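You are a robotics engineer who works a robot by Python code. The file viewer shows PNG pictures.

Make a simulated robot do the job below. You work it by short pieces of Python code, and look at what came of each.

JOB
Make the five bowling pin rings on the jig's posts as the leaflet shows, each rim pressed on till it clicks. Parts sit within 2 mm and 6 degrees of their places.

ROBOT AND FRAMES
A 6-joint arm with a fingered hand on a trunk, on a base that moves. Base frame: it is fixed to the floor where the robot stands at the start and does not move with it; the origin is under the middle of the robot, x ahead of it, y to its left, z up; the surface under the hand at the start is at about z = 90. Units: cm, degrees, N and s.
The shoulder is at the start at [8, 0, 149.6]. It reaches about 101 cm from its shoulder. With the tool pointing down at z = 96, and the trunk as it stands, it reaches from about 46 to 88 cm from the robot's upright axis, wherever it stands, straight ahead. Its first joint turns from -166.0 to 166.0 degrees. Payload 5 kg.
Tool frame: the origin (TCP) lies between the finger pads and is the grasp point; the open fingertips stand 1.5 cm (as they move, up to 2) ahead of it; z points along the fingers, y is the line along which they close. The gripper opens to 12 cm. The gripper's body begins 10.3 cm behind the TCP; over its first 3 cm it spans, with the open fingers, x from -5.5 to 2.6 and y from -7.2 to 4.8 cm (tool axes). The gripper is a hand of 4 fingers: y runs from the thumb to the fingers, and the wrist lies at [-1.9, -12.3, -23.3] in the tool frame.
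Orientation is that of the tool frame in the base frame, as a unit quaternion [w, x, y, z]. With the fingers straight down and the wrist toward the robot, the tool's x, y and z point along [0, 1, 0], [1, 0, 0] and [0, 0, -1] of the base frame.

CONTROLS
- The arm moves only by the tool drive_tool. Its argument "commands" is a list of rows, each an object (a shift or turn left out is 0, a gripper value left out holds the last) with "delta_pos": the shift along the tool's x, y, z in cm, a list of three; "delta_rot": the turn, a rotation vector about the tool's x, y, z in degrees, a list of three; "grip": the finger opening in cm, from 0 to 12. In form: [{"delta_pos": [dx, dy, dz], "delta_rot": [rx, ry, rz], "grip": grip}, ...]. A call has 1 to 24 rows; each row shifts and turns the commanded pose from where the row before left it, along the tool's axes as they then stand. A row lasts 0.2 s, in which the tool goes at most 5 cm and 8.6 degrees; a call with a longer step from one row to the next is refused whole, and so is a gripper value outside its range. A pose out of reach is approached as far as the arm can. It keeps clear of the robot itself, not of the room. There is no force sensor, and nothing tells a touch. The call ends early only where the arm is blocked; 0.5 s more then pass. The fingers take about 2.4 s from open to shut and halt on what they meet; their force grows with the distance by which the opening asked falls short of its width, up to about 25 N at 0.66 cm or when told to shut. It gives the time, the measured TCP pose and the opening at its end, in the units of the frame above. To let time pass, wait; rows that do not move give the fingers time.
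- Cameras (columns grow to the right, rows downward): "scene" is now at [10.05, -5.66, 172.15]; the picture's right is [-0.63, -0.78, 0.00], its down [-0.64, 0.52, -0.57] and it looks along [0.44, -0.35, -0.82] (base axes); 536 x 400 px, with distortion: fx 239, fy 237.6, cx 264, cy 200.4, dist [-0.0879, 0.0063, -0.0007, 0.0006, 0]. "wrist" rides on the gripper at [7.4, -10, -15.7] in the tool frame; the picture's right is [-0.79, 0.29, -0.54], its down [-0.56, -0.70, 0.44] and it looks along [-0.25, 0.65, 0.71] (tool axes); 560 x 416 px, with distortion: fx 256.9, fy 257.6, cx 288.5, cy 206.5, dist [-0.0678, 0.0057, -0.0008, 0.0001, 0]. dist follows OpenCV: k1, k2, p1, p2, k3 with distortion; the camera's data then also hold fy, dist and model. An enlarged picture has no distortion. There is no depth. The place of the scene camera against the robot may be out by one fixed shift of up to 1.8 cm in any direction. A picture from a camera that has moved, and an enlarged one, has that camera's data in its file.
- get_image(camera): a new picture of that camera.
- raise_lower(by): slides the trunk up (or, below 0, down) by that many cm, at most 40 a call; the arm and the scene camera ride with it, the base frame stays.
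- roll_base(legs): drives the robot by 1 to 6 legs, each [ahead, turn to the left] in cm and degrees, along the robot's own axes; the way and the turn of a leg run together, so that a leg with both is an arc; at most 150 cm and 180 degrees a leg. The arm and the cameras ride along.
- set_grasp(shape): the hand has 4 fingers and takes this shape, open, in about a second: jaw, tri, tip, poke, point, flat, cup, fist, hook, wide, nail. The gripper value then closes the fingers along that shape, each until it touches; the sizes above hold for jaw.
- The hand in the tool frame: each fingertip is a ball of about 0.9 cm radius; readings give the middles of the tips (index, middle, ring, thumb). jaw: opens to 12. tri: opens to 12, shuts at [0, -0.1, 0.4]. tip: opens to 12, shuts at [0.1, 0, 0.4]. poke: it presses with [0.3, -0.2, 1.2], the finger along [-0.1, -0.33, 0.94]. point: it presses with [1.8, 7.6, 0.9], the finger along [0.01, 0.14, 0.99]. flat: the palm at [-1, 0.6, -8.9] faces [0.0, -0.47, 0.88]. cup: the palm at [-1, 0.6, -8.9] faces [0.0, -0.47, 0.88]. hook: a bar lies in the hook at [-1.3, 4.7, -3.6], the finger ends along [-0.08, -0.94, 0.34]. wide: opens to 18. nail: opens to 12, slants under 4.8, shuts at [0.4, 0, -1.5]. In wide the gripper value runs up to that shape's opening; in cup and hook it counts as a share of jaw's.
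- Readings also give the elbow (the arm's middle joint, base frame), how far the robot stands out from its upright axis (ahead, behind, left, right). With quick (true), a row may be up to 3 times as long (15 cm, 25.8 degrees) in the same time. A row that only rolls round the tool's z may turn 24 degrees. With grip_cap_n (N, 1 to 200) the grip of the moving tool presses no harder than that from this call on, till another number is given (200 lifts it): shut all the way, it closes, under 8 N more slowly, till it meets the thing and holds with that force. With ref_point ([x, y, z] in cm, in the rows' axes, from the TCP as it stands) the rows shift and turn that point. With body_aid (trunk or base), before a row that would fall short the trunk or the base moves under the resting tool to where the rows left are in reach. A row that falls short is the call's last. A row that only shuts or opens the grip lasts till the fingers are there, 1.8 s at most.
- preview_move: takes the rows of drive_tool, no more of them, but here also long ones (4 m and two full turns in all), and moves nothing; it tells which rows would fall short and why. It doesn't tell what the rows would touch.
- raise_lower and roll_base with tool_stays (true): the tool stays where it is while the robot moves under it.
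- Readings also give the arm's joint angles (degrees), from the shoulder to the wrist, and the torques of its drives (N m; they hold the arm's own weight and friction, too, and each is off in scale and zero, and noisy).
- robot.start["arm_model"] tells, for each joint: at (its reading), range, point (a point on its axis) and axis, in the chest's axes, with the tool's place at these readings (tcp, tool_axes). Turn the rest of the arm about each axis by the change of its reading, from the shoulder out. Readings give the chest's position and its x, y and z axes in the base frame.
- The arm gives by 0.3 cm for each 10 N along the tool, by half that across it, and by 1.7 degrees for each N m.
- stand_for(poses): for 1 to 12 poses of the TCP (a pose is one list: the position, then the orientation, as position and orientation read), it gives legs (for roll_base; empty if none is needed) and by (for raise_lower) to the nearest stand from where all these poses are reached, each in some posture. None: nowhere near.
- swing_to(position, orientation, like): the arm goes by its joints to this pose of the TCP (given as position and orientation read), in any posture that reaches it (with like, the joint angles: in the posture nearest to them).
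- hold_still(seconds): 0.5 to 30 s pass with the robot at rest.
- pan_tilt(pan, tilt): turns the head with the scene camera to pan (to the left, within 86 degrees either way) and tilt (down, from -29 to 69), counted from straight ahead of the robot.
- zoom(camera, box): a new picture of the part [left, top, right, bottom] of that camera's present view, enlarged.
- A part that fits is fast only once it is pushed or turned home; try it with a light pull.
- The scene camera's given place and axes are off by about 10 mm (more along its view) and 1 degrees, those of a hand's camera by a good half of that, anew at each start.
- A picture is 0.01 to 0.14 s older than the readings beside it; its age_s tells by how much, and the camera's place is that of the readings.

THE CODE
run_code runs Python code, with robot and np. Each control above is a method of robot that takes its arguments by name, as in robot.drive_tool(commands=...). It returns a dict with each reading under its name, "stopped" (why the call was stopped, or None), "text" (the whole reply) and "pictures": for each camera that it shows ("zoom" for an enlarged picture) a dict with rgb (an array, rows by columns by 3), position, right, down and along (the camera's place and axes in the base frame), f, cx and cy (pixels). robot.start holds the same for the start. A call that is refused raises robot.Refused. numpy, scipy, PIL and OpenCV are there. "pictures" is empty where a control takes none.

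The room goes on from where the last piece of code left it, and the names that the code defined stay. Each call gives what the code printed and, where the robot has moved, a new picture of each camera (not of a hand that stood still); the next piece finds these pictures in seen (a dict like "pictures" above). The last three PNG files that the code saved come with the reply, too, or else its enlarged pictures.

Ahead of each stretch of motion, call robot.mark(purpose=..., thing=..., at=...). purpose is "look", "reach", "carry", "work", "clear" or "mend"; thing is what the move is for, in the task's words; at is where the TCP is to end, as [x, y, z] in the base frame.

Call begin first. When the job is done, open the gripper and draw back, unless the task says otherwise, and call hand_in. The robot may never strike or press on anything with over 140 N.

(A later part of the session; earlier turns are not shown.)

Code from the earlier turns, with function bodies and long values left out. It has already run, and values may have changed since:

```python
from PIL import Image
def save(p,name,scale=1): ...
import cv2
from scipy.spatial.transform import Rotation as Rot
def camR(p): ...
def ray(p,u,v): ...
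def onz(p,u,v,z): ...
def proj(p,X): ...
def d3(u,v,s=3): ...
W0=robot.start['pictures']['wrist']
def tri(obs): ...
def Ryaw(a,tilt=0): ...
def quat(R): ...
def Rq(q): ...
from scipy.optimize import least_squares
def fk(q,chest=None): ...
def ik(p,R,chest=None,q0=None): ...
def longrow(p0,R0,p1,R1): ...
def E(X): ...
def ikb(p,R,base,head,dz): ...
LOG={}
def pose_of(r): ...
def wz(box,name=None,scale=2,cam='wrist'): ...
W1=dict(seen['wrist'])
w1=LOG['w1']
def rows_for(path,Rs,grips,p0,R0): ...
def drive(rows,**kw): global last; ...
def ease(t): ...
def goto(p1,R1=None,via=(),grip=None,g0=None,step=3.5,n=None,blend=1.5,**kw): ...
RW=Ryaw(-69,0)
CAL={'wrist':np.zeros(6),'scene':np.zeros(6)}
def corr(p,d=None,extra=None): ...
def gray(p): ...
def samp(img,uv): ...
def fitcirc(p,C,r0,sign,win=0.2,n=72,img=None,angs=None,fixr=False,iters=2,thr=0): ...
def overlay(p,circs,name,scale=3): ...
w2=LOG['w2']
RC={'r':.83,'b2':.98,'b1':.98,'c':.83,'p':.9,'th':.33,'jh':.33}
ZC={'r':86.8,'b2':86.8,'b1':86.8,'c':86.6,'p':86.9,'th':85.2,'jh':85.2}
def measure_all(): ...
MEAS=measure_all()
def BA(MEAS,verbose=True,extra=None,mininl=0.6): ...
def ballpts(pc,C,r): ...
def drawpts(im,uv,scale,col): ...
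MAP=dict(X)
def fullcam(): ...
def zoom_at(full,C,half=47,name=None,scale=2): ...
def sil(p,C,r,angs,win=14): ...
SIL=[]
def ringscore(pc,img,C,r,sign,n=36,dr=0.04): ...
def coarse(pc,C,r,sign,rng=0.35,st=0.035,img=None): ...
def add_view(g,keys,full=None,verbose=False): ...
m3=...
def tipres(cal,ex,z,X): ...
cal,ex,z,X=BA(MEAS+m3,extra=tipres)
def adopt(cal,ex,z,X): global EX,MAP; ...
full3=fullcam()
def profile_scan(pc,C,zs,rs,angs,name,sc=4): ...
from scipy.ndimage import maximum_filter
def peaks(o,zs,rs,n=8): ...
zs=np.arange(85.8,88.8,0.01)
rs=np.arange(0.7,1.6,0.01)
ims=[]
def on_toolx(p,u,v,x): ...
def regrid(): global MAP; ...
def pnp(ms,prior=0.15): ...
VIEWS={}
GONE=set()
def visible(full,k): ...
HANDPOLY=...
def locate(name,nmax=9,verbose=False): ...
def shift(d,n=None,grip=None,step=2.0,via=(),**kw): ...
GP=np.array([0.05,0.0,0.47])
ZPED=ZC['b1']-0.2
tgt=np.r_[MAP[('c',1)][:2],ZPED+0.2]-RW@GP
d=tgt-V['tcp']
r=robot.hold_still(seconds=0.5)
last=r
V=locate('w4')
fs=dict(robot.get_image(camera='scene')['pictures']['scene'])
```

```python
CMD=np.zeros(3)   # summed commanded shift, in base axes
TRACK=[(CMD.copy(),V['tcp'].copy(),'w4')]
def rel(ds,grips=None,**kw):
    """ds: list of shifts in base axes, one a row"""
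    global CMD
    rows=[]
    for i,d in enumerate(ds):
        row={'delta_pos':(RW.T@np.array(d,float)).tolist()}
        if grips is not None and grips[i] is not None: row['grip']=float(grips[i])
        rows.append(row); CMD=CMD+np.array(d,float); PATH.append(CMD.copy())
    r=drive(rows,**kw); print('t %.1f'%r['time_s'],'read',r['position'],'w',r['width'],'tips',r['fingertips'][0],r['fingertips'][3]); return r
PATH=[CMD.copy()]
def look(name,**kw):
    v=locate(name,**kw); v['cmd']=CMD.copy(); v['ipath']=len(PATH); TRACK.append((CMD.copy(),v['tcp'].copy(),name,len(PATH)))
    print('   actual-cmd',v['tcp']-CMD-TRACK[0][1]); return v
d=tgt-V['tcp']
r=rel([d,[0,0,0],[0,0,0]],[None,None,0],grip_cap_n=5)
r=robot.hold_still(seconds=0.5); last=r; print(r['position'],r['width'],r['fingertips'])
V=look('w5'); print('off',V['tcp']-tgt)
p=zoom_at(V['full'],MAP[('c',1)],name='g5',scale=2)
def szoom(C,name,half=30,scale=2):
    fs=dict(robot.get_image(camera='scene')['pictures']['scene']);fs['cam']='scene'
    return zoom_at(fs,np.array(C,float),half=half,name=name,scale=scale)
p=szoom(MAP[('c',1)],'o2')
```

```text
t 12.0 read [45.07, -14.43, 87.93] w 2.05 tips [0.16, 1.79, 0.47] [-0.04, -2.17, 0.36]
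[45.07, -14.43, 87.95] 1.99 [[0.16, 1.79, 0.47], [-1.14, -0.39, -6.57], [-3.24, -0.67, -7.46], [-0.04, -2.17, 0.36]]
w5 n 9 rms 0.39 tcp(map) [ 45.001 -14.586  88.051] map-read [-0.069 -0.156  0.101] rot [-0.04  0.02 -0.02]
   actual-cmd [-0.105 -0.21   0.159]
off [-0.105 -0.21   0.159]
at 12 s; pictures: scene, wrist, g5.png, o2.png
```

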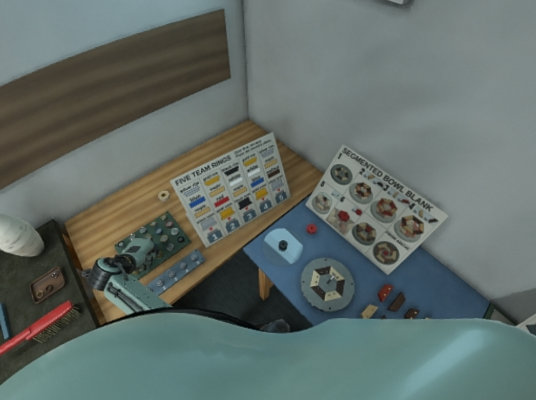

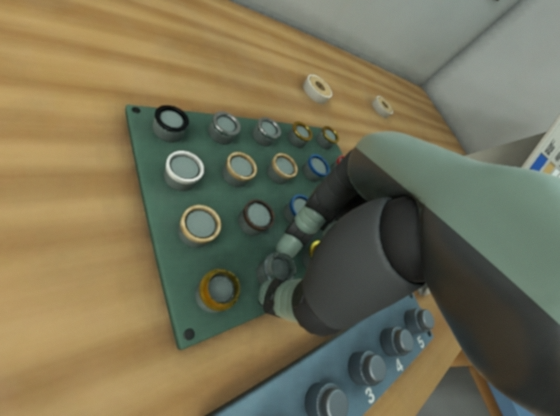

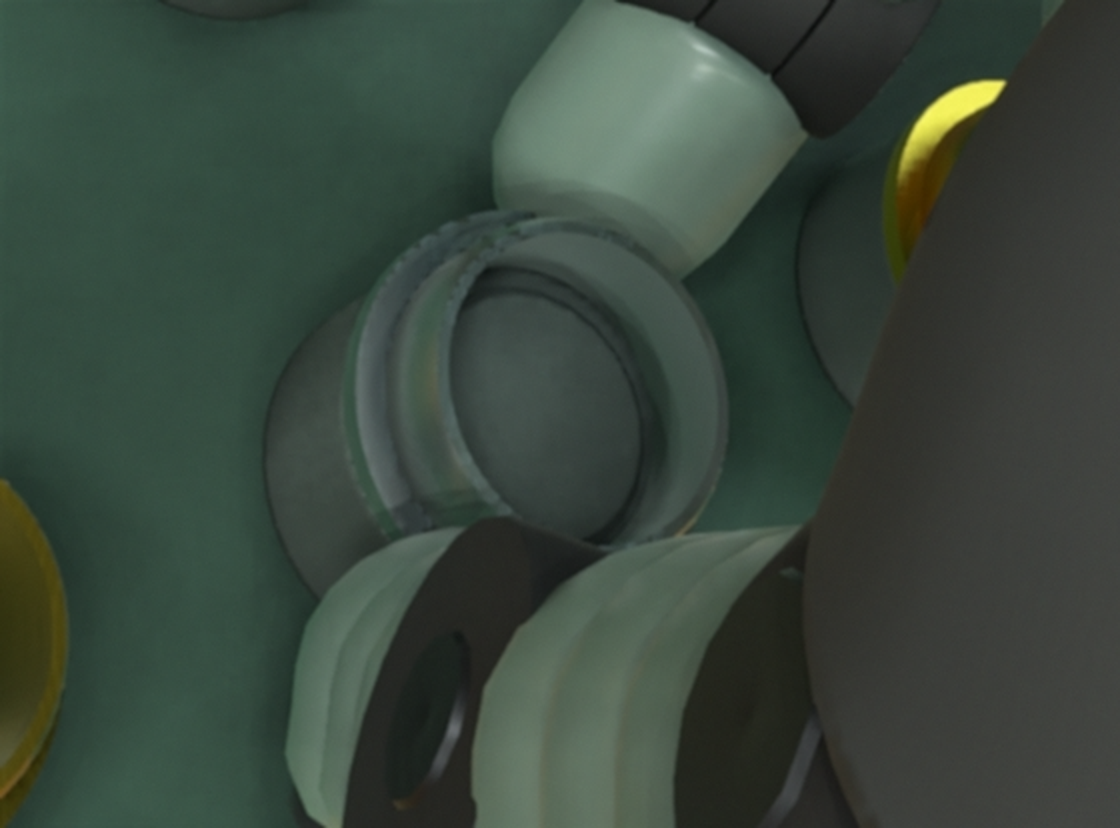

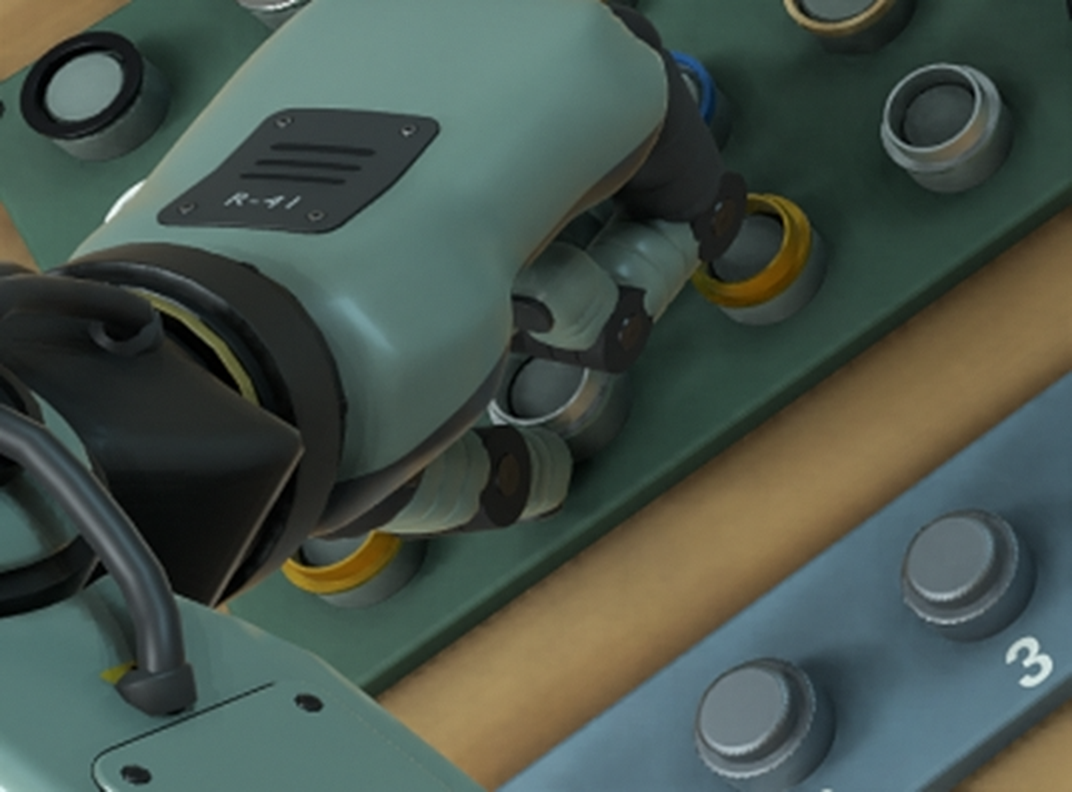

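```python
def core_circs(C,col=(255,0,255)):
    C=np.array(C,float); return [(C+[0,0,.8],1.07,col),(C+[0,0,.8],.98,col),(C+[0,0,.2],1.32,(0,255,255)),(C,1.32,(255,255,0))]
def show(V,p,circs,name,scale=3,tips=True):
    pc=corr(p,extra=V['x']); im=overlay(pc,circs,None,scale)
    if tips:
        for i,rr in ((0,.92),(3,1.0)): drawpts(im,ballpts(pc,V['tcp']+V['R']@V['tips'][i],rr),scale,(255,80,0))
    if name: im.save(name)
    return im
Cc=np.r_[MAP[('c',1)][:2],ZPED]
show(V,LOG['g5'],core_circs(Cc),'o1.png',2)
def scene_pnp(keys):
    fs=dict(robot.get_image(camera='scene')['pictures']['scene']);fs['cam']='scene'; ms=[]
    for k in keys:
        p=zoom_at(fs,MAP[k],half=44); pc=corr(p); sg=1 if k[0] in('th','jh') else -1
        gr,S=coarse(pc,MAP[k],RC[k[0]],sg,rng=0.4,st=0.05); i,j=np.unravel_index(np.argmax(S),S.shape)
        f=fitcirc(pc,MAP[k]+[gr[i],gr[j],0],RC[k[0]],sg,win=0.1)
        if f is not None and f['inl']>.7: ms.append(('s',p,k,f['uv'],f))
    x,rms=pnp(ms); print('scene',len(ms),rms,x); return fs,x
fs,xs=scene_pnp([('p',1),('p',2),('p',3),('p',4),('jh',1),('jh',3),('th',3),('th',1),('r',0),('r',4),('b1',4),('b2',4),('th',0)])
p=zoom_at(fs,Cc,half=22); pc=corr(p,extra=xs); im=overlay(pc,core_circs(Cc),None,2)
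for i,rr in ((0,.92),(3,1.0)): drawpts(im,ballpts(pc,V['tcp']+V['R']@V['tips'][i],rr),2,(255,80,0))
im.save('o2.png')
p=LOG['o1']; show(VIEWS['w4'],p,core_circs(Cc),'o3.png',2)
for i in (0,3): print(V['R'].T@(V['tcp']+V['R']@V['tips'][i]-Cc))
```

```text
scene 13 0.955894901424543 [-0.01  -0.037  0.089  0.     0.    -0.   ]
[-0.06   1.945 -0.361]
[-0.26  -2.015 -0.471]
at 12 s; pictures: o1.png, o2.png, o3.png
```

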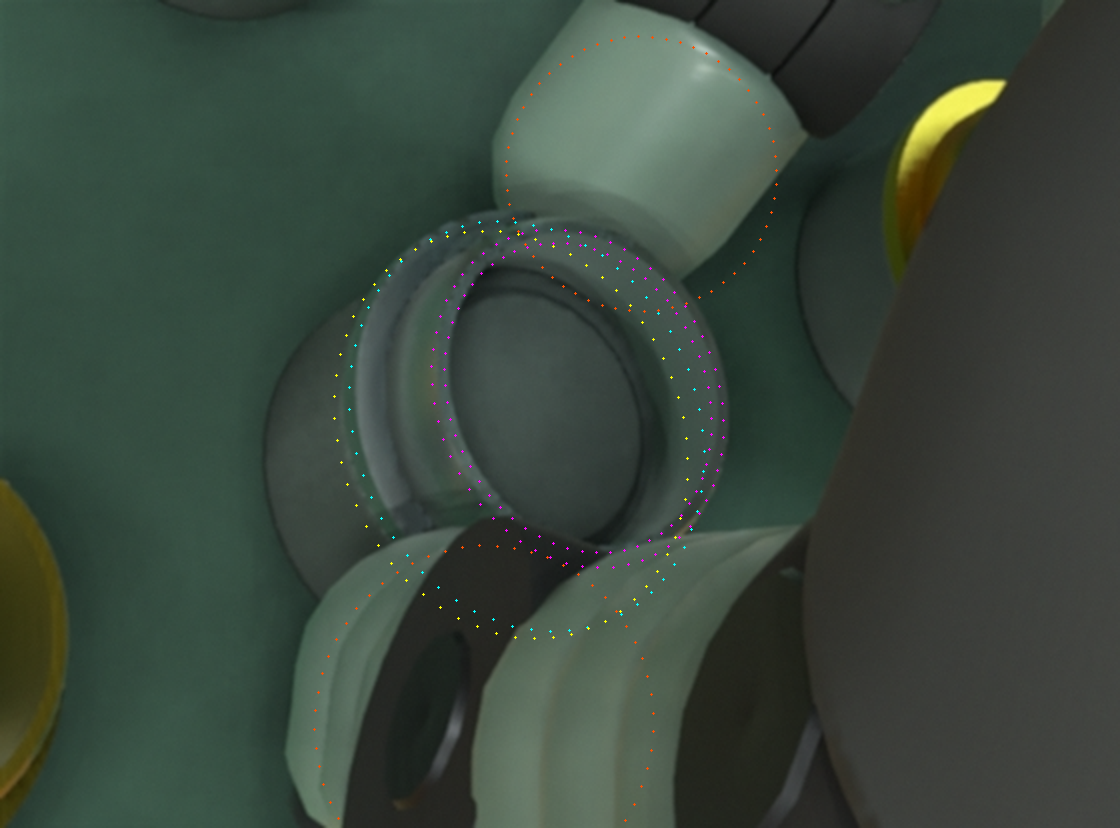

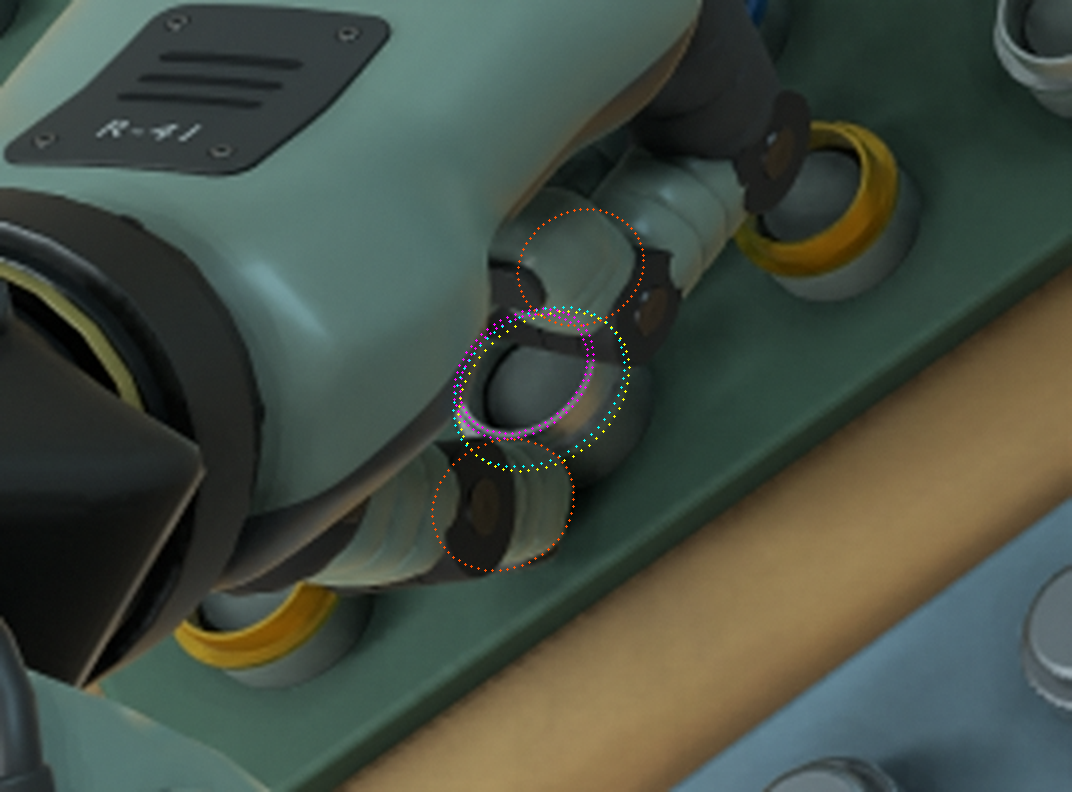

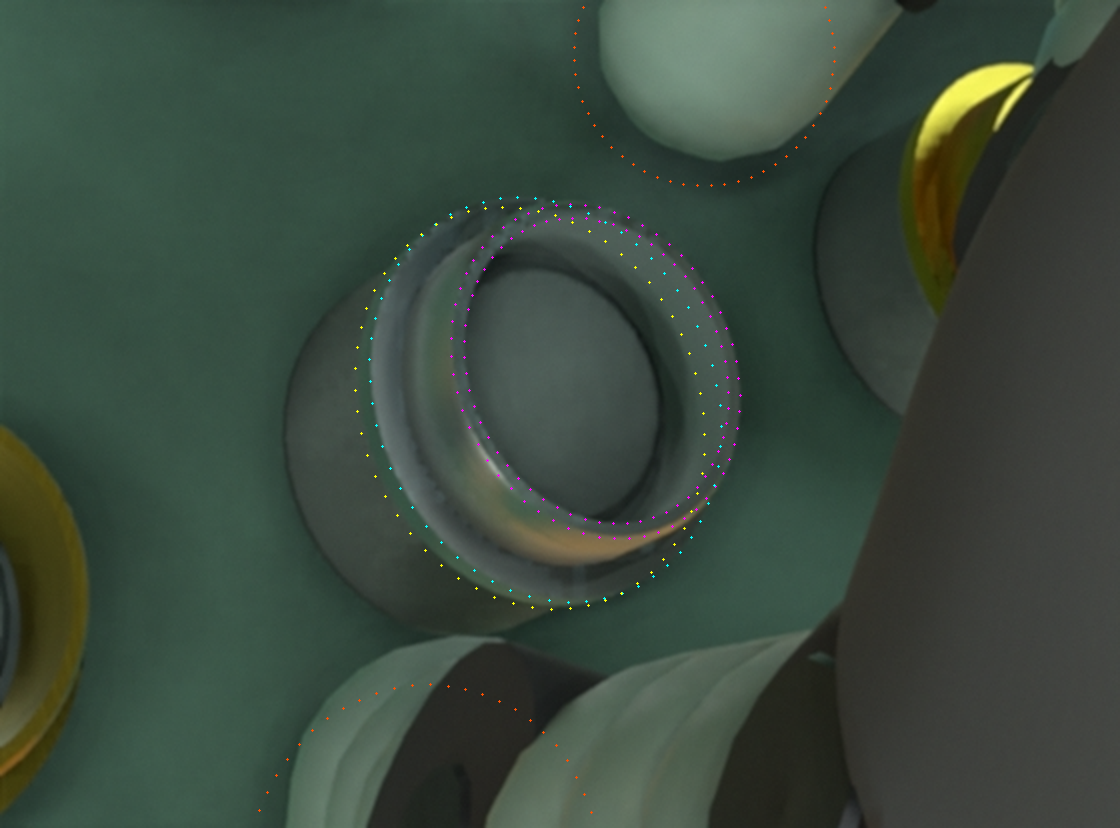

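```python
for n,p in [('w0',dict(W0,tcp=np.array(robot.start['position']),Rt=Rq(robot.start['orientation']))),('w1',w1),('w2',w2),('w2i',LOG['w2i']),('w2f',LOG['w2f']),('w3',LOG['w3']),('w3b',VIEWS['w3b']['full']),('w4',VIEWS['w4']['full']),('w4z',LOG['o1']),('w5',VIEWS['w5']['full']),('g5',LOG['g5'])]:
    print(n,p['Rt'].T@(p['position']-p['tcp']),(p['Rt'].T@camR(p).T)[:,2],(p['Rt'].T@camR(p).T)[:,0],p['position'],p['tcp'],p['age_s'])
print(VIEWS['w4']['tips'],VIEWS['w4']['x'],VIEWS['w5']['x'])
print(last['text'])
```

```text
w0 [  7.36  -9.98 -15.69] [-0.251  0.653  0.715] [-0.79   0.29  -0.541] [ 60.37  20.04 130.85] [ 70.35  12.68 115.16] 0.034
w1 [  7.288 -10.022 -15.653] [-0.252  0.652  0.715] [-0.789  0.289 -0.542] [ 50.69  -4.02 131.02] [ 56.42 -15.04 115.39] 0.04
w2 [  7.364 -10.047 -15.673] [-0.252  0.653  0.715] [-0.79   0.288 -0.541] [ 50.11  -1.72 117.52] [ 46.83 -13.78 101.88] 0.024
w2i [  7.364 -10.047 -15.673] [-0.252  0.653  0.715] [-0.79   0.288 -0.541] [ 50.11  -1.72 117.52] [ 46.83 -13.78 101.88] 0.024
w2f [  7.364 -10.047 -15.673] [-0.252  0.653  0.715] [-0.79   0.288 -0.541] [ 50.11  -1.72 117.52] [ 46.83 -13.78 101.88] 0.024
w3 [  7.254  -9.874 -15.833] [-0.251  0.652  0.715] [-0.791  0.288 -0.54 ] [ 48.35  -2.31 107.02] [ 45.11 -14.17  91.22] 0.029
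w3b [  7.254  -9.874 -15.833] [-0.251  0.652  0.715] [-0.791  0.288 -0.54 ] [ 48.35  -2.31 107.02] [ 45.11 -14.17  91.22] 0.029
w4 [  7.297  -9.847 -15.743] [-0.251  0.654  0.714] [-0.789  0.289 -0.542] [ 48.37  -2.5  103.8 ] [ 45.08 -14.35  88.09] 0.034
w4z [  7.297  -9.847 -15.743] [-0.251  0.654  0.714] [-0.789  0.289 -0.542] [ 48.37  -2.5  103.8 ] [ 45.08 -14.35  88.09] 0.034
w5 [  7.458  -9.974 -15.622] [-0.251  0.652  0.715] [-0.789  0.29  -0.541] [ 48.5   -2.56 103.65] [ 45.07 -14.43  87.95] 0.041
g5 [  7.458  -9.974 -15.622] [-0.251  0.652  0.715] [-0.789  0.29  -0.541] [ 48.5   -2.56 103.65] [ 45.07 -14.43  87.95] 0.041
[[ 0.03  2.94  0.55]
 [-1.1  -0.38 -5.55]
 [-3.21 -0.89 -6.64]
 [-0.02 -3.07  0.43]] [-0.115  0.011  0.036  0.001 -0.001 -0.001] [-0.06  -0.147  0.092 -0.001  0.    -0.   ]
time_s: 12.5
position: [45.07, -14.43, 87.95]
orientation: [-0.003, 0.984, 0.18, 0.001]
width: 1.99
shape: tip
fingertips: [[0.16, 1.79, 0.47], [-1.14, -0.39, -6.57], [-3.24, -0.67, -7.46], [-0.04, -2.17, 0.36]]
joint angles: [-19.6, 8.5, 0.0, 90.4, -32.2, -81.1, 62.3]
joint torques: [1.83, 16.3, -0.96, 8.92, -1.04, 0.75, 0.26]
elbow: [5.2, 0.37, 109.95]
trunk travel left (down, up): [-77.5, 6.5]
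robot x, y, heading: [-11.75, 5.27, -26.6]
stands out: [64.9, 29.6, 33.8, 33.8]
chest position: [-11.85, 5.24, 149.57]
chest axes: [[0.8937, -0.4487, 0.0001], [0.4487, 0.8937, 0.0], [0.0, 0.0001, 1.0]]
head pan, tilt: [-38.9, 55.5]
at 12 s; pictures: none, as the robot has not moved
```

```python
def orth(R):
    U,_,Vt=np.linalg.svd(R); return U@Vt
Rs0=Rq(robot.start['orientation'])
TC_p=np.array([7.36,-9.98,-15.69])
TC_R=orth(np.mean([p['Rt'].T@camR(p).T for p in [w1,w2,LOG['w3'],VIEWS['w4']['full'],VIEWS['w5']['full']]]+[Rs0.T@camR(W0).T],axis=0))
def canon(p):
    if p.get('cam')!='wrist' or p.get('canon'): return p
    Rt=orth(camR(p).T)@TC_R.T; t1=np.array(p['position'])-Rt@TC_p
    p['read']=p['tcp']; p['tcp_cam']=t1; t=0.5*(t1+p['tcp'])
    p['tcp']=t;p['Rt']=Rt;p['position']=t+Rt@TC_p;p['canon']=True; return p
_wz=wz
def wz(box,name=None,scale=2,cam='wrist'): return canon(_wz(box,name,scale,cam))
_fc=fullcam
def fullcam(): return canon(_fc())
ALLM=MEAS+m3+VIEWS['w4']['ms']+VIEWS['w5']['ms']
for p in list(LOG.values())+[m[1] for m in ALLM]+[W1]+[v['full'] for v in VIEWS.values()]: canon(p)
SIL=SIL[:3]
p=LOG['o1'];t=VIEWS['w4']['tips'][0]; SIL.append(('i',p,t,sil(p,p['tcp']+p['Rt']@t,.92,(70,175),9)))
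p=LOG['g5'];t=VIEWS['w5']['tips'][3]; SIL.append(('t',p,t,sil(p,p['tcp']+p['Rt']@t,1.0,(168,215),9)))
import inspect
cal,ex,z,X=BA(ALLM,extra=tipres)
print(tipres(cal,ex,z,X).round(1))
old=dict(MAP); adopt(cal,ex,z,X); regrid()
for k in [('c',1),('b1',0),('b1',4),('r',0),('p',0),('p',4)]: print(k,MAP[k],MAP[k]-old[k])
def relocate(v):
    x,rms=pnp(v['ms']); full=v['full']; pc=corr(full); pe=corr(full,extra=x); dR=Rot.from_rotvec(x[3:]).as_matrix()
    v['x']=x; v['tcp']=pe['position']+dR@(full['tcp']-pc['position']); v['R']=dR@full['Rt']; v['read']=full['read']
    print(v['name'],'rms %.2f'%rms,v['tcp'],'map-read',v['tcp']-full['read'],'map-camread',v['tcp']-full['tcp_cam'],'rot vs RW',np.degrees(Rot.from_matrix(v['R']@RW.T).as_rotvec()).round(2))
for m in VIEWS['w3b']['ms']: canon(m[1])
for n in VIEWS: relocate(VIEWS[n])
V=VIEWS['w5']; ZPED=ZC['b1']-0.2; Cc=np.r_[MAP[('c',1)][:2],ZPED]
for i in (0,3): print(V['R'].T@(V['tcp']+V['R']@V['tips'][i]-Cc))
show(V,LOG['g5'],core_circs(Cc),'o1.png',2); show(VIEWS['w4'],LOG['o1'],core_circs(Cc),'o3.png',2)
```

```text
cost 38.723953004301535 368 rms by picture [('w2', 0.5), ('w2', 0.27), ('w1', 0.42), ('s1', 0.48), ('s0', 0.33), ('s0', 0.36), ('w3', 0.34), ('w3', 1.29), ('w3', 0.22), ('w3', 0.06), ('w3', 0.14), ('w3', 0.12), ('w3', 0.29), ('w3', 0.31), ('w3', 0.21), ('w3', 0.41), ('w3', 0.24), ('w3', 2.51), ('w3', 0.36), ('w3', 0.59), ('w3', 0.42), ('w3', 0.33), ('w4', 0.22), ('w4', 0.05), ('w4', 0.48), ('w4', 0.1), ('w4', 0.19), ('w4', 0.49), ('w4', 0.18), ('w4', 0.03), ('w4', 0.08), ('w5', 0.27), ('w5', 0.22), ('w5', 0.26), ('w5', 0.26), ('w5', 0.23), ('w5', 0.23), ('w5', 0.19), ('w5', 0.14), ('w5', 0.11)]
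wrist [ 0.515 -0.134  0.685] [ 0.482 -0.19  -0.016] sd [0.032 0.043 0.108] [0.126 0.112 0.14 ]
scene [0.492 0.391 1.362] [ 0.23   0.2   -0.368] sd [0.209 0.223 0.214] [0.126 0.163 0.179]
s0 [-0.304  0.189  0.039] [ 0.054 -0.011  0.082]
s1 [ 0.    -0.002 -0.007] [-0.027  0.021 -0.   ]
w1 [ 0.015  0.029 -0.018] [ 0.072 -0.05  -0.021]
w2 [-0.028  0.004  0.041] [ 0.056  0.006 -0.008]
w3 [ 0.041  0.033 -0.016] [-0.044  0.028  0.056]
w4 [-0.063 -0.009  0.008] [ 0.009 -0.001 -0.04 ]
w5 [ 0.026 -0.068 -0.01 ] [-0.073  0.016 -0.001]
{'r': 87.223, 'b2': 87.231, 'b1': 87.231, 'c': 87.251, 'p': 87.994, 'th': 85.842, 'jh': 86.053} sd z 0.11012220885055755
[ 0.1  0.1  0.2  0.4  0.3  0.2  0.2  0.3  0.2  0.2  0.1 -0.  -0.1 -0.1 -0.1 -0.2 -0.4 -0.4 -0.4 -0.5 -0.8 -0.6 -0.6 -0.9 -1.  -1.  -0.8 -0.6 -0.1  0.2  0.3  0.3  0.2
 -0.1 -0.3 -0.2  0.   0.3  0.7  0.7  0.9  0.8 -0.2 -0.2 -0.   0.1  0.  -0.1 -0.1  0.   0.1  0.1  0.  -0.1 -0.2 -0.2 -0.1 -0.1 -0.3  1.   0.5  0.2  0.2  0.4  0.5  0.7
  0.7]
pitch 4.790964240771799 4.598041134385016
post 0 [ 0.015 -0.003  0.   ]
post 1 [ 0.015 -0.003  0.   ]
post 2 [0.008 0.002 0.   ]
post 3 [-0.008  0.003  0.   ]
post 4 [-0.007 -0.017  0.   ]
('c', 1) [ 45.123 -14.346  87.231] [-0.03   0.013 -0.19 ]
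('b1', 0) [ 51.252 -11.792  87.231] [-0.021  0.03  -0.19 ]
('b1', 4) [ 43.594 -29.359  87.231] [-0.002 -0.013 -0.19 ]
('r', 0) [ 59.681 -15.467  87.231] [ 0.006  0.042 -0.19 ]
('p', 0) [38.253 -6.129 87.994] [-0.065  0.018 -0.183]
('p', 4) [ 30.606 -23.701  87.994] [-0.038 -0.028 -0.183]
w3b rms 0.37 [ 45.125 -14.218  91.279] map-read [ 0.015 -0.048  0.059] map-camread [ 0.073  0.069 -0.069] rot vs RW [-0.12  0.04  0.09]
w4 rms 0.25 [ 45.007 -14.438  88.129] map-read [-0.073 -0.088  0.039] map-camread [-0.07   0.079 -0.029] rot vs RW [-0.17  0.07  0.09]
w5 rms 0.32 [ 45.141 -14.5    87.926] map-read [ 0.071 -0.07  -0.024] map-camread [-0.026 -0.103  0.046] rot vs RW [ 0.34  0.01 -0.23]
[ 0.124  1.936 -0.425]
[-0.076 -2.024 -0.535]
at 12 s; pictures: o1.png, o3.png
```

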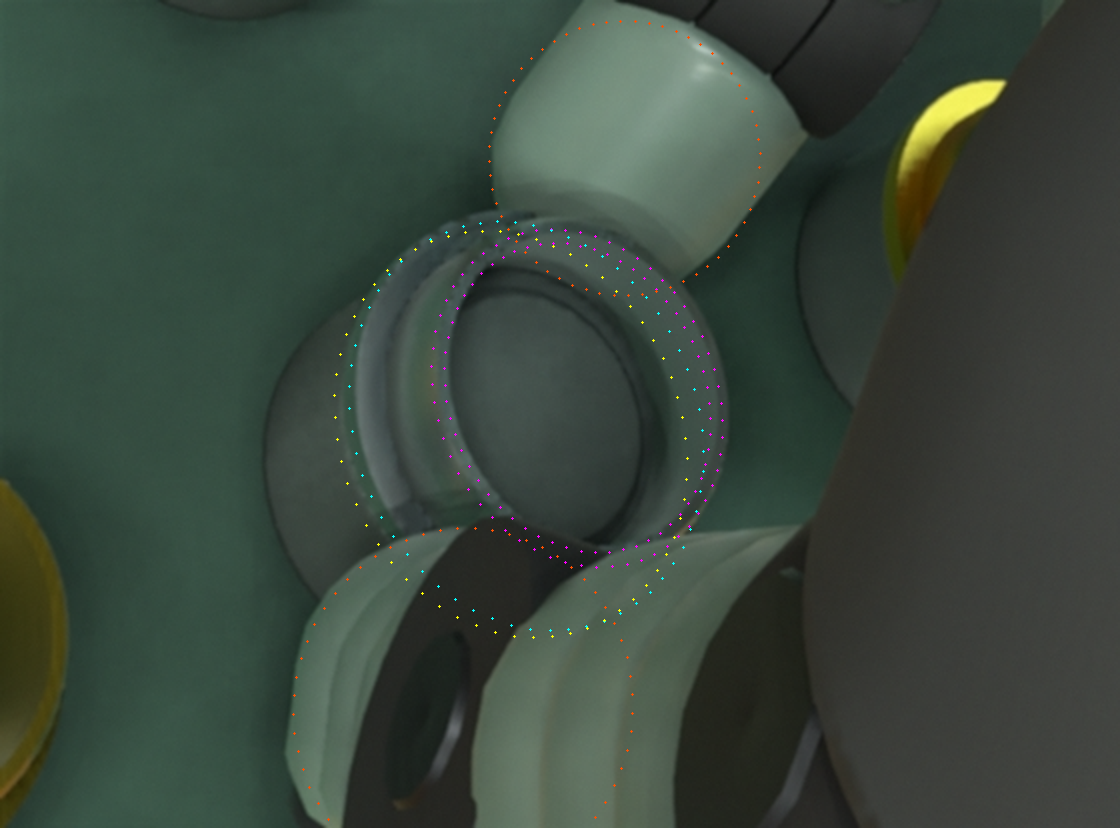

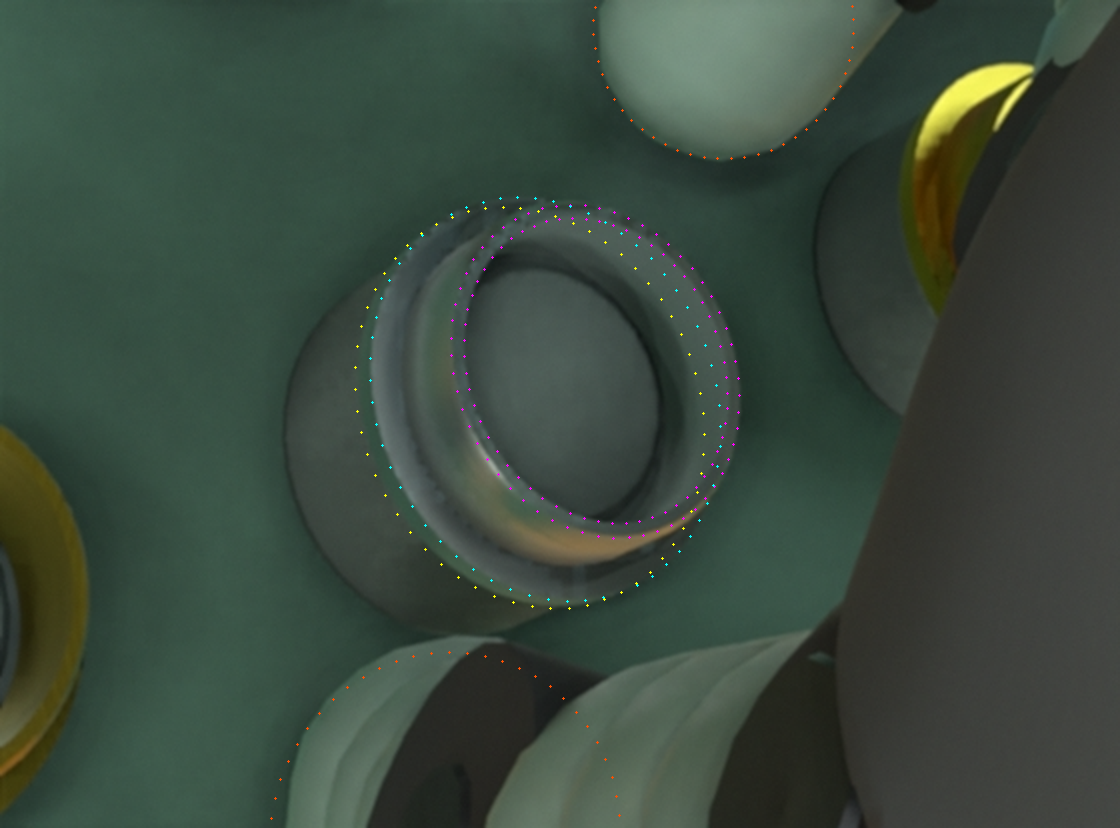

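```python
fs,xs=scene_pnp([('p',2),('p',3),('p',4),('jh',1),('jh',3),('th',3),('th',1),('r',0),('r',4),('b1',4),('b2',4),('th',0)])
p=zoom_at(fs,Cc+[-.3,.8,.3],half=11); pc=corr(p,extra=xs); print(p['f']); im=overlay(pc,core_circs(Cc),None,2)
T=V['tcp']+V['R']@V['tips'][3]; drawpts(im,ballpts(pc,T,1.0),2,(255,80,0))
rayd=T-corr(V['full'],extra=V['x'])['position']; rayd/=np.linalg.norm(rayd)
drawpts(im,ballpts(pc,T-0.3*rayd,1.0),2,(0,255,0))
a=np.asarray(im).astype(float)/255; Image.fromarray((np.clip(a*1.5,0,1)**0.8*255).astype(np.uint8)).save('o2.png')
```

```text
scene 12 1.314451584545586 [ 0.012 -0.033  0.139  0.     0.001 -0.001]
2889.0
at 12 s; pictures: o2.png
```

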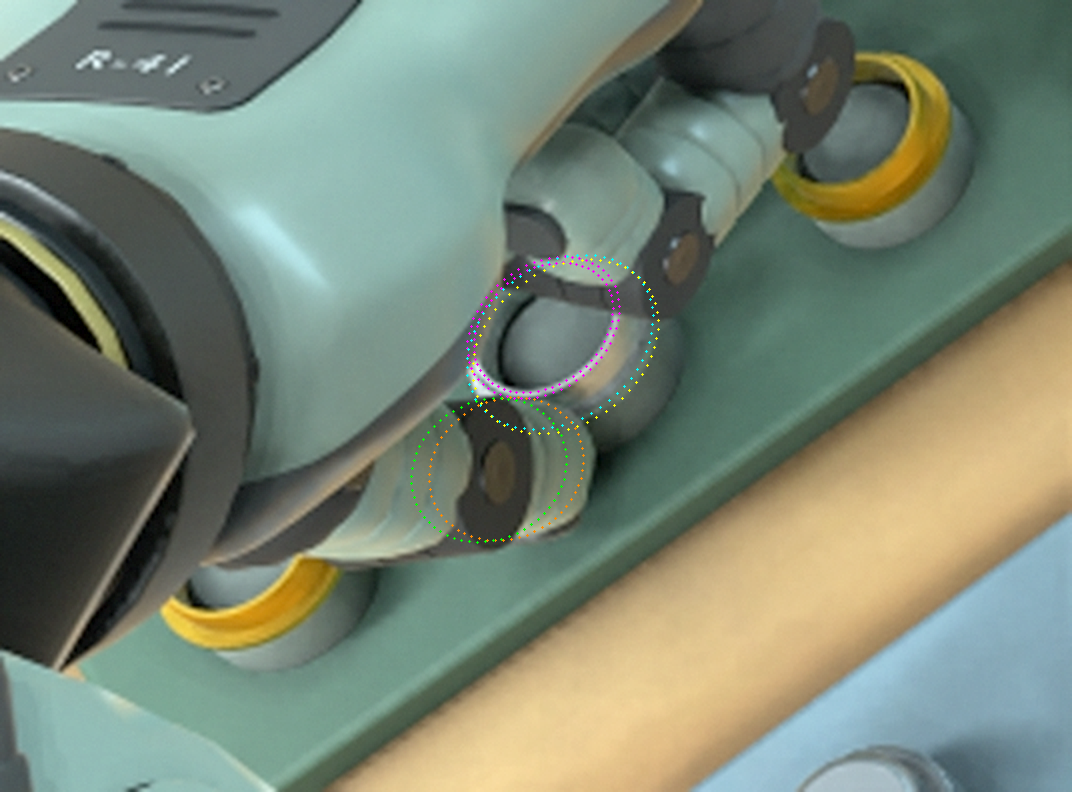

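```python
robot.mark(purpose='carry',thing='silver core to post 1',at=[38.3,-6.2,88.3])
r=rel([[0,0,.4],[0,0,.8],[0,0,1.0],[0,0,.6]])
V6=look('w6'); print('rot',np.degrees(Rot.from_matrix(V6['R']@RW.T).as_rotvec()))
Cin5=V['R'].T@(Cc-V['tcp']); print('core in tool at grasp',Cin5)
C6=V6['tcp']+V6['R']@Cin5
p=zoom_at(V6['full'],C6,name='g6'); show(V6,p,core_circs(C6),'o1.png',2)
p=szoom(C6,'o2',half=22)
```

```text
t 13.7 read [45.18, -14.51, 90.59] w 1.99 tips [0.23, 1.75, 0.61] [-0.01, -2.14, 0.36]
w6 n 9 rms 0.37 tcp(map) [ 45.186 -14.565  90.604] map-read [-0.011 -0.046 -0.035] rot [ 0.04 -0.05  0.09]
   actual-cmd [ 0.08  -0.189 -0.087]
rot [ 0.281 -0.074 -0.241]
core in tool at grasp [ 0.036 -0.146  0.895]
at 14 s; pictures: scene, wrist, g6.png, o1.png, o2.png
```

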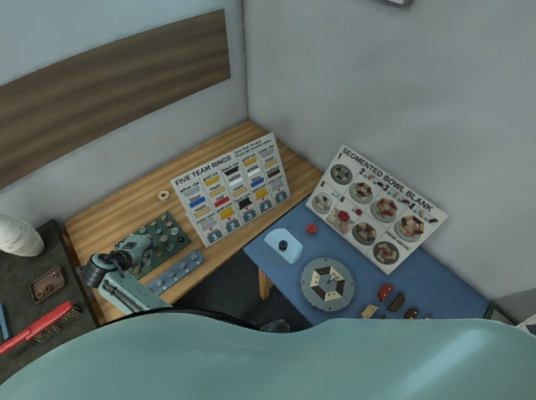

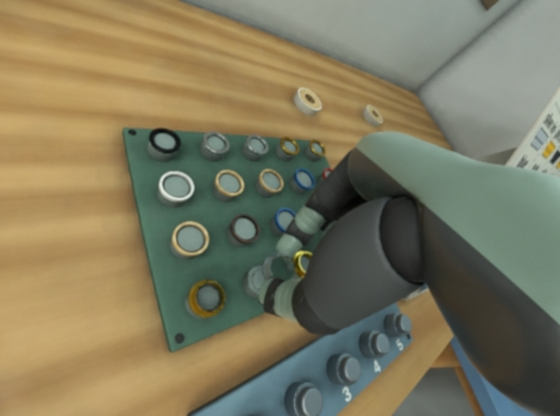

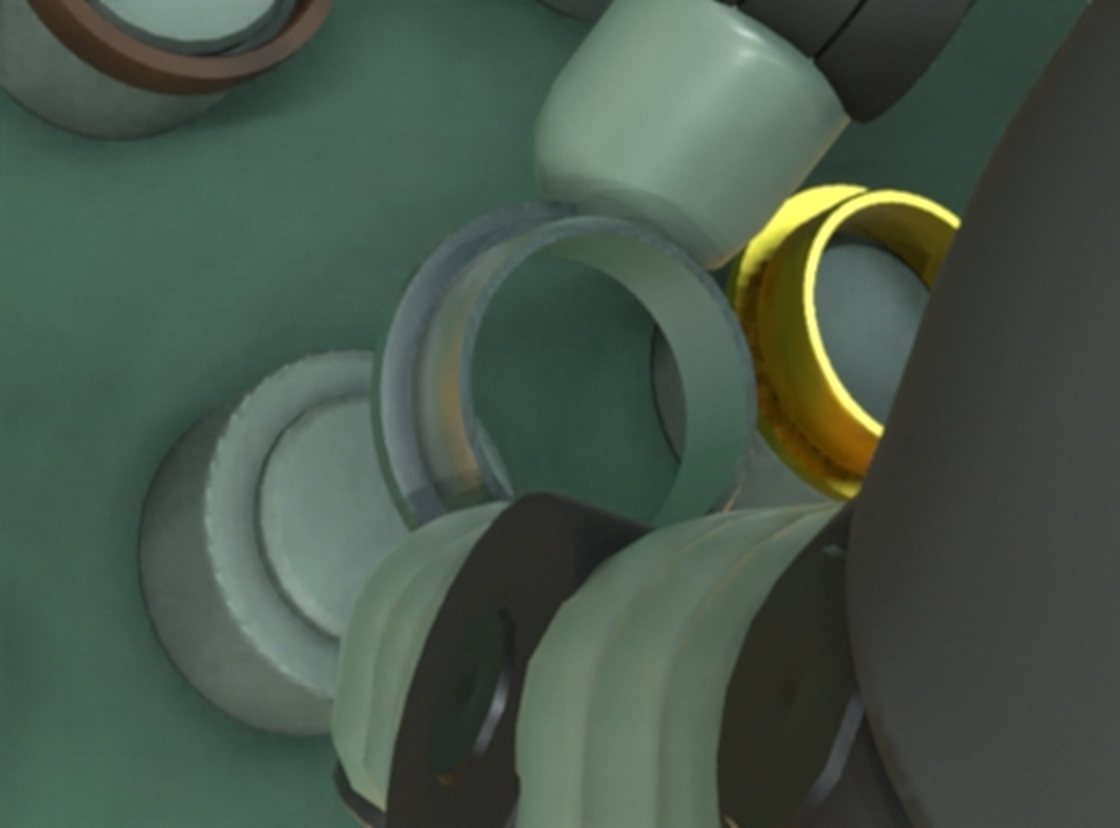

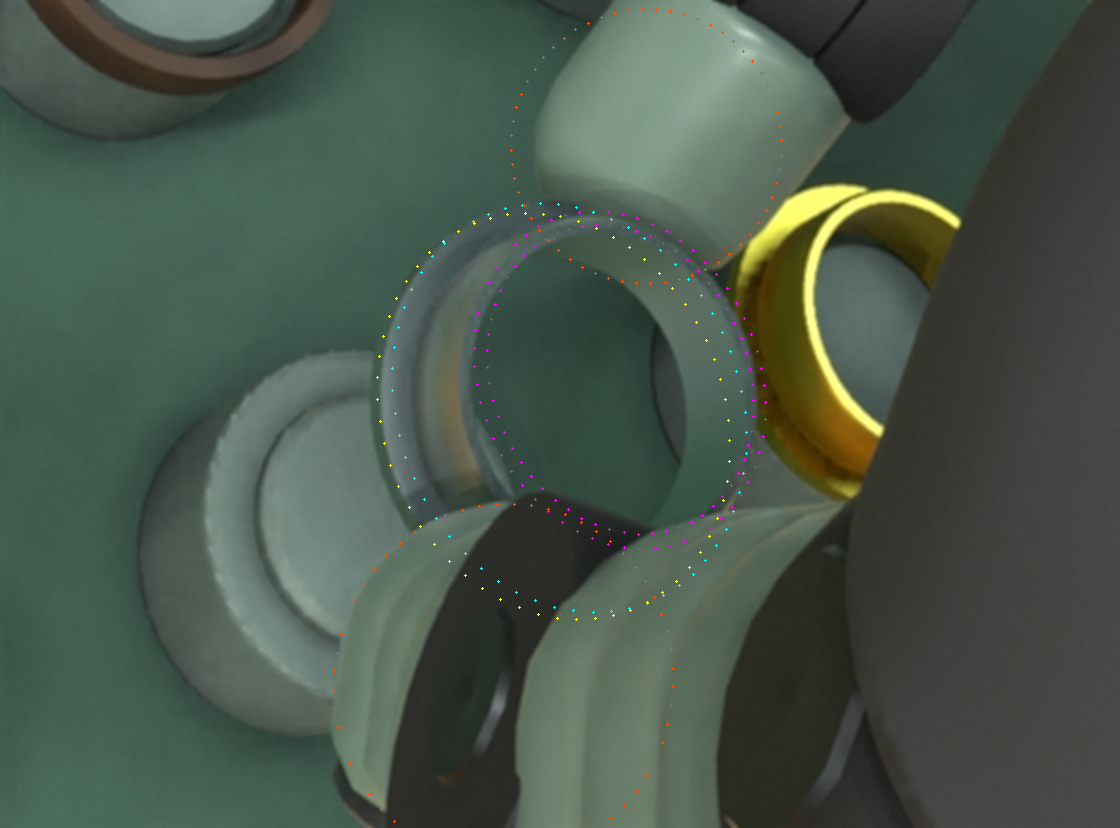

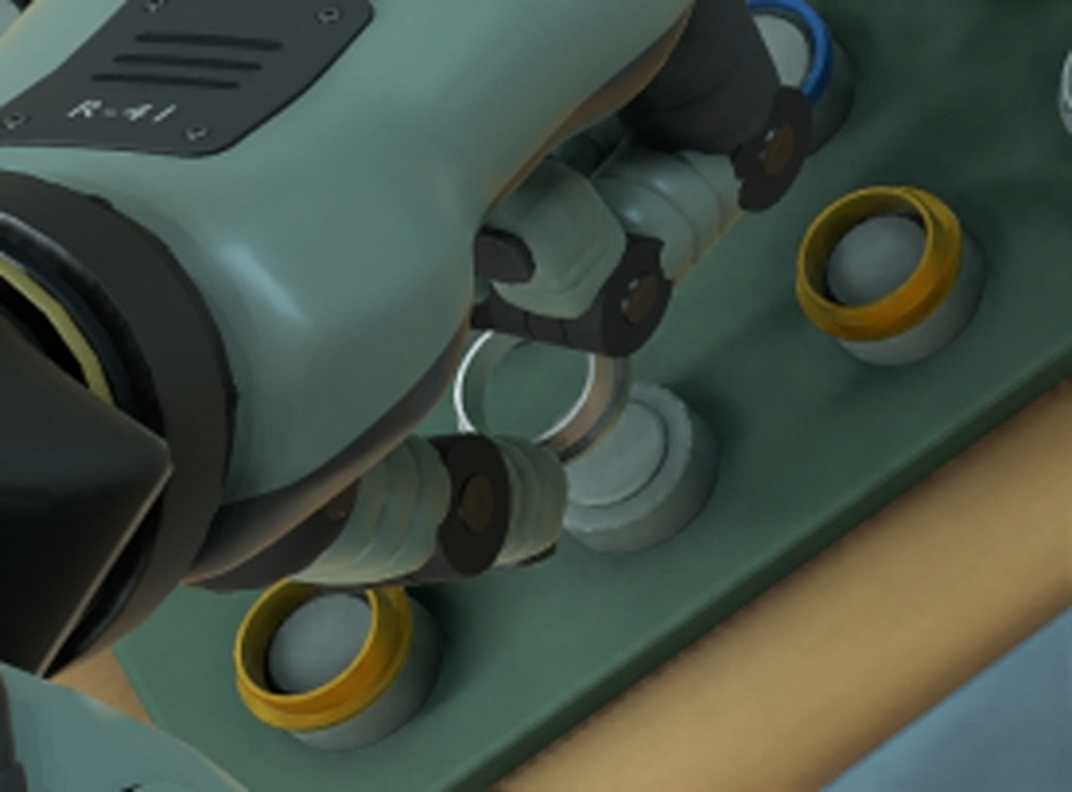

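```python
MODEL={'core':dict(solid=[(0,.2,.98,1.32),(.2,.8,.98,1.07)],circ=[(.8,1.07),(.8,.98),(0.0,.98),(.21,1.32),(0.02,1.32)]),
       'band':dict(solid=[(0,.4,1.13,1.33)],circ=[(.39,1.325),(.39,1.14),(0.01,1.325),(0.01,1.14)]),
       'rim':dict(solid=[(0,.2,.98,1.07),(.2,.4,.98,1.32)],circ=[(.39,1.32),(.39,.985),(.21,1.32),(0,.985)])}
def partR(t): return Rot.from_rotvec([t[0],t[1],0]).as_matrix()
def self_vis(kind,Pl,cl):
    d=cl-Pl; d/=np.linalg.norm(d,axis=1)[:,None]; s=np.arange(0.03,3.2,0.02)
    Q=Pl[:,None]+s[None,:,None]*d[:,None]; r=np.hypot(Q[...,0],Q[...,1]); h=Q[...,2]; hit=np.zeros(r.shape,bool)
    for h0,h1,r0,r1 in MODEL[kind]['solid']: hit|=(h>h0+.012)&(h<h1-.012)&(r>r0+.012)&(r<r1-.012)
    return ~hit.any(1)
def hand_caps(V):
    t=V['tips']; L=[]
    def seg(a,b,r,n=5):
        for s in np.linspace(0,1,n): L.append((V['tcp']+V['R']@(np.array(a)*(1-s)+np.array(b)*s),r))
    th=t[3]; ip=th+[0,-1.0,-2.2]; mp=th+[0,-1.9,-4.6]
    seg(th,ip,1.12); L.append((V['tcp']+V['R']@ip,1.42)); seg(ip,mp,1.4); seg(mp,mp+[-.3,-1.2,-4.0],1.9)
    seg(t[0]+[0,.1,-.1],t[0]+[.1,1.2,-1.6],.9)
    for i in (1,2): seg(t[i],t[i]+[0,1.4,1.6],1.3); seg(t[i]+[0,1.4,1.6],t[i]+[0,4,1.5],1.3)
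    return L
def hand_vis(P,cam,caps):
    ok=np.ones(len(P),bool); d=cam-P; d/=np.linalg.norm(d,axis=1)[:,None]
    for C,r in caps:
        w=C-P; s=(w*d).sum(1); ok&=~((s>0)&((w*w).sum(1)-s*s<r*r))
    return ok
def gradimg(p):
    if '_G' not in p:
        a=np.log(np.asarray(p['rgb']).astype(np.float32)+20); a=cv2.GaussianBlur(a,(0,0),0.8)
        p['_G']=(cv2.Sobel(a,cv2.CV_32F,1,0)/8,cv2.Sobel(a,cv2.CV_32F,0,1)/8)
    return p['_G']
def edge_resp(p,uv,nrm,s):
    gx,gy=gradimg(p); Q=(uv[:,None]+s[None,:,None]*nrm[:,None]).astype(np.float32)
    a=cv2.remap(gx,Q[...,0],Q[...,1],cv2.INTER_LINEAR); b=cv2.remap(gy,Q[...,0],Q[...,1],cv2.INTER_LINEAR)
    return np.linalg.norm(a*nrm[:,None,None,0]+b*nrm[:,None,None,1],axis=2)
def model_pts(kind,x,pc,caps,circ=None,n=90,mask=None):
    th=np.linspace(0,2*np.pi,n,endpoint=False); Rp=partR(x[3:5]); cl=Rp.T@(pc['position']-x[:3]); PL=[];TL=[]
    for h,r in (circ or MODEL[kind]['circ']):
        Pl=np.c_[r*np.cos(th),r*np.sin(th),h+0*th]; ok=self_vis(kind,Pl,cl)&hand_vis(x[:3]+Pl@Rp.T,pc['position'],caps)
        if mask is not None: ok&=mask(h,r,Pl,x[:3]+Pl@Rp.T)
        PL.append(Pl[ok]);TL.append(np.c_[-np.sin(th),np.cos(th),0*th][ok])
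    PL=np.vstack(PL);TL=np.vstack(TL); P=x[:3]+PL@Rp.T; uv=proj(pc,P); t=proj(pc,P+0.01*TL@Rp.T)-uv; t/=np.linalg.norm(t,axis=1)[:,None]
    return PL,uv,np.c_[t[:,1],-t[:,0]]
def fit_part(kind,views,C0,caps,sig=(.25,.25,.1,.06,.06),t0=(0,0),search=0.25,circ=None,mask=None):
    """views: [(picture, corrected camera)]; first is used for the coarse search"""
    x0=np.r_[C0,t0]; x=x0.copy(); p,pc=views[0]
    if search:
        PL,uv,nrm=model_pts(kind,x,pc,caps,circ,mask=mask); g=np.arange(-search,search+1e-6,0.0125); best=(-1,0)
        J=np.c_[proj(pc,x[:3]+[1,0,0])[0]-proj(pc,x[:3])[0],proj(pc,x[:3]+[0,1,0])[0]-proj(pc,x[:3])[0]]
        for dx in g:
            for dy in g:
                sc=np.sqrt(edge_resp(p,uv+J@[dx,dy],nrm,np.zeros(1))).mean()
                if sc>best[0]: best=(sc,np.array([dx,dy,0]))
        x[:3]+=best[1]
    for win in (0.06,0.04,0.03,0.03):
        data=[]
        for p,pc in views:
            PL,uv,nrm=model_pts(kind,x,pc,caps,circ,mask=mask); ppc=pc['f']/((x[:3]-pc['position'])@pc['along'])
            w=max(win*ppc,1.5 if p['cam']=='wrist' else 2.5); s=np.linspace(-w,w,25); Rr=edge_resp(p,uv,nrm,s); k=Rr.argmax(1); m=Rr.max(1)
            ok=(k>0)&(k<24)&(m>0.012); data.append((pc,PL[ok],(uv+s[k][:,None]*nrm)[ok],nrm[ok],np.sqrt(np.minimum(m[ok]/0.05,1)),ppc,(0.035 if p['cam']=='wrist' else 0.06),len(ok)))
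        def res(x):
            Rp=partR(x[3:5]); return np.concatenate([w*((proj(pc,x[:3]+PL@Rp.T)-q)*nn).sum(1)/ppc/sg for pc,PL,q,nn,w,ppc,sg,_ in data]+[(x-x0)/np.array(sig)])
        s=least_squares(res,x,loss='soft_l1',f_scale=0.5,x_scale=[.1,.1,.1,.05,.05]); x=s.x
    sd=np.sqrt(np.diag(np.linalg.pinv(s.jac.T@s.jac)))
    return x,dict(n=[(len(d[1]),d[7]) for d in data],sd=sd,rms=float(np.sqrt(np.mean(s.fun[:-5]**2))*0.035))
def draw_part(kind,x,p,pc,caps,scale=2,im=None,col=(255,0,255),circ=None,mask=None):
    im=overlay(p,[],None,scale) if im is None else im
    drawpts(im,model_pts(kind,x,pc,caps,circ,n=60,mask=mask)[1],scale,col); return im
fs,xs=scene_pnp([('p',2),('p',3),('p',4),('jh',1),('jh',3),('th',3),('th',1),('r',0),('r',4),('b1',4),('b2',4),('th',0)])
ps=zoom_at(fs,C6,half=22); pw=LOG['g6']; caps=hand_caps(V6)
vw=(pw,corr(pw,extra=V6['x'])); vs=(ps,corr(ps,extra=xs))
for vv,sg in (([vw],.1),([vw],1),([vw,vs],1)):
    x,info=fit_part('core',vv,C6,caps,sig=(1,1,sg,.1,.1)); print('in tool',V6['R'].T@(x[:3]-V6['tcp']),'tilt',np.degrees(x[3:]),info)
draw_part('core',x,*vw,caps).save('o1.png');draw_part('core',x,*vs,caps).save('o2.png')
for nm,pic in (('w4','o1'),('w5','g5')):
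    v=VIEWS[nm]; pp=LOG[pic]; 
    if pp['cam']!='wrist': continue
    xx,info=fit_part('core',[(pp,corr(pp,extra=v['x']))],Cc,hand_caps(v),sig=(1,1,1,.1,.1),circ=[(.8,1.07),(.8,.98),(.21,1.32),(0.02,1.32)]); print(nm,xx[:3]-Cc,np.degrees(xx[3:]),info)
```

```text
scene 12 1.2960781427683667 [ 0.004 -0.001  0.108 -0.     0.001 -0.   ]
in tool [ 0.063 -0.163  0.811] tilt [-2.492 -1.546] {'n': [(152, 209)], 'sd': array([0.016, 0.071, 0.097, 0.011, 0.014]), 'rms': 0.013554680060411751}
in tool [ 0.089 -0.203  0.748] tilt [-2.279 -1.895] {'n': [(152, 211)], 'sd': array([0.016, 0.07 , 0.095, 0.011, 0.014]), 'rms': 0.012733179824170583}
in tool [ 0.016 -0.084  0.942] tilt [-3.237 -1.873] {'n': [(146, 209), (185, 261)], 'sd': array([0.007, 0.008, 0.01 , 0.009, 0.009]), 'rms': 0.018456482395042394}
w4 [ 0.005 -0.011  0.01 ] [-0.364  0.083] {'n': [(255, 291)], 'sd': array([0.011, 0.034, 0.046, 0.009, 0.008]), 'rms': 0.008965024514752859}
w5 [ 0.034 -0.054  0.063] [-1.98 -0.66] {'n': [(175, 189)], 'sd': array([0.015, 0.067, 0.086, 0.012, 0.011]), 'rms': 0.00973094657128334}
at 14 s; pictures: o1.png, o2.png
```

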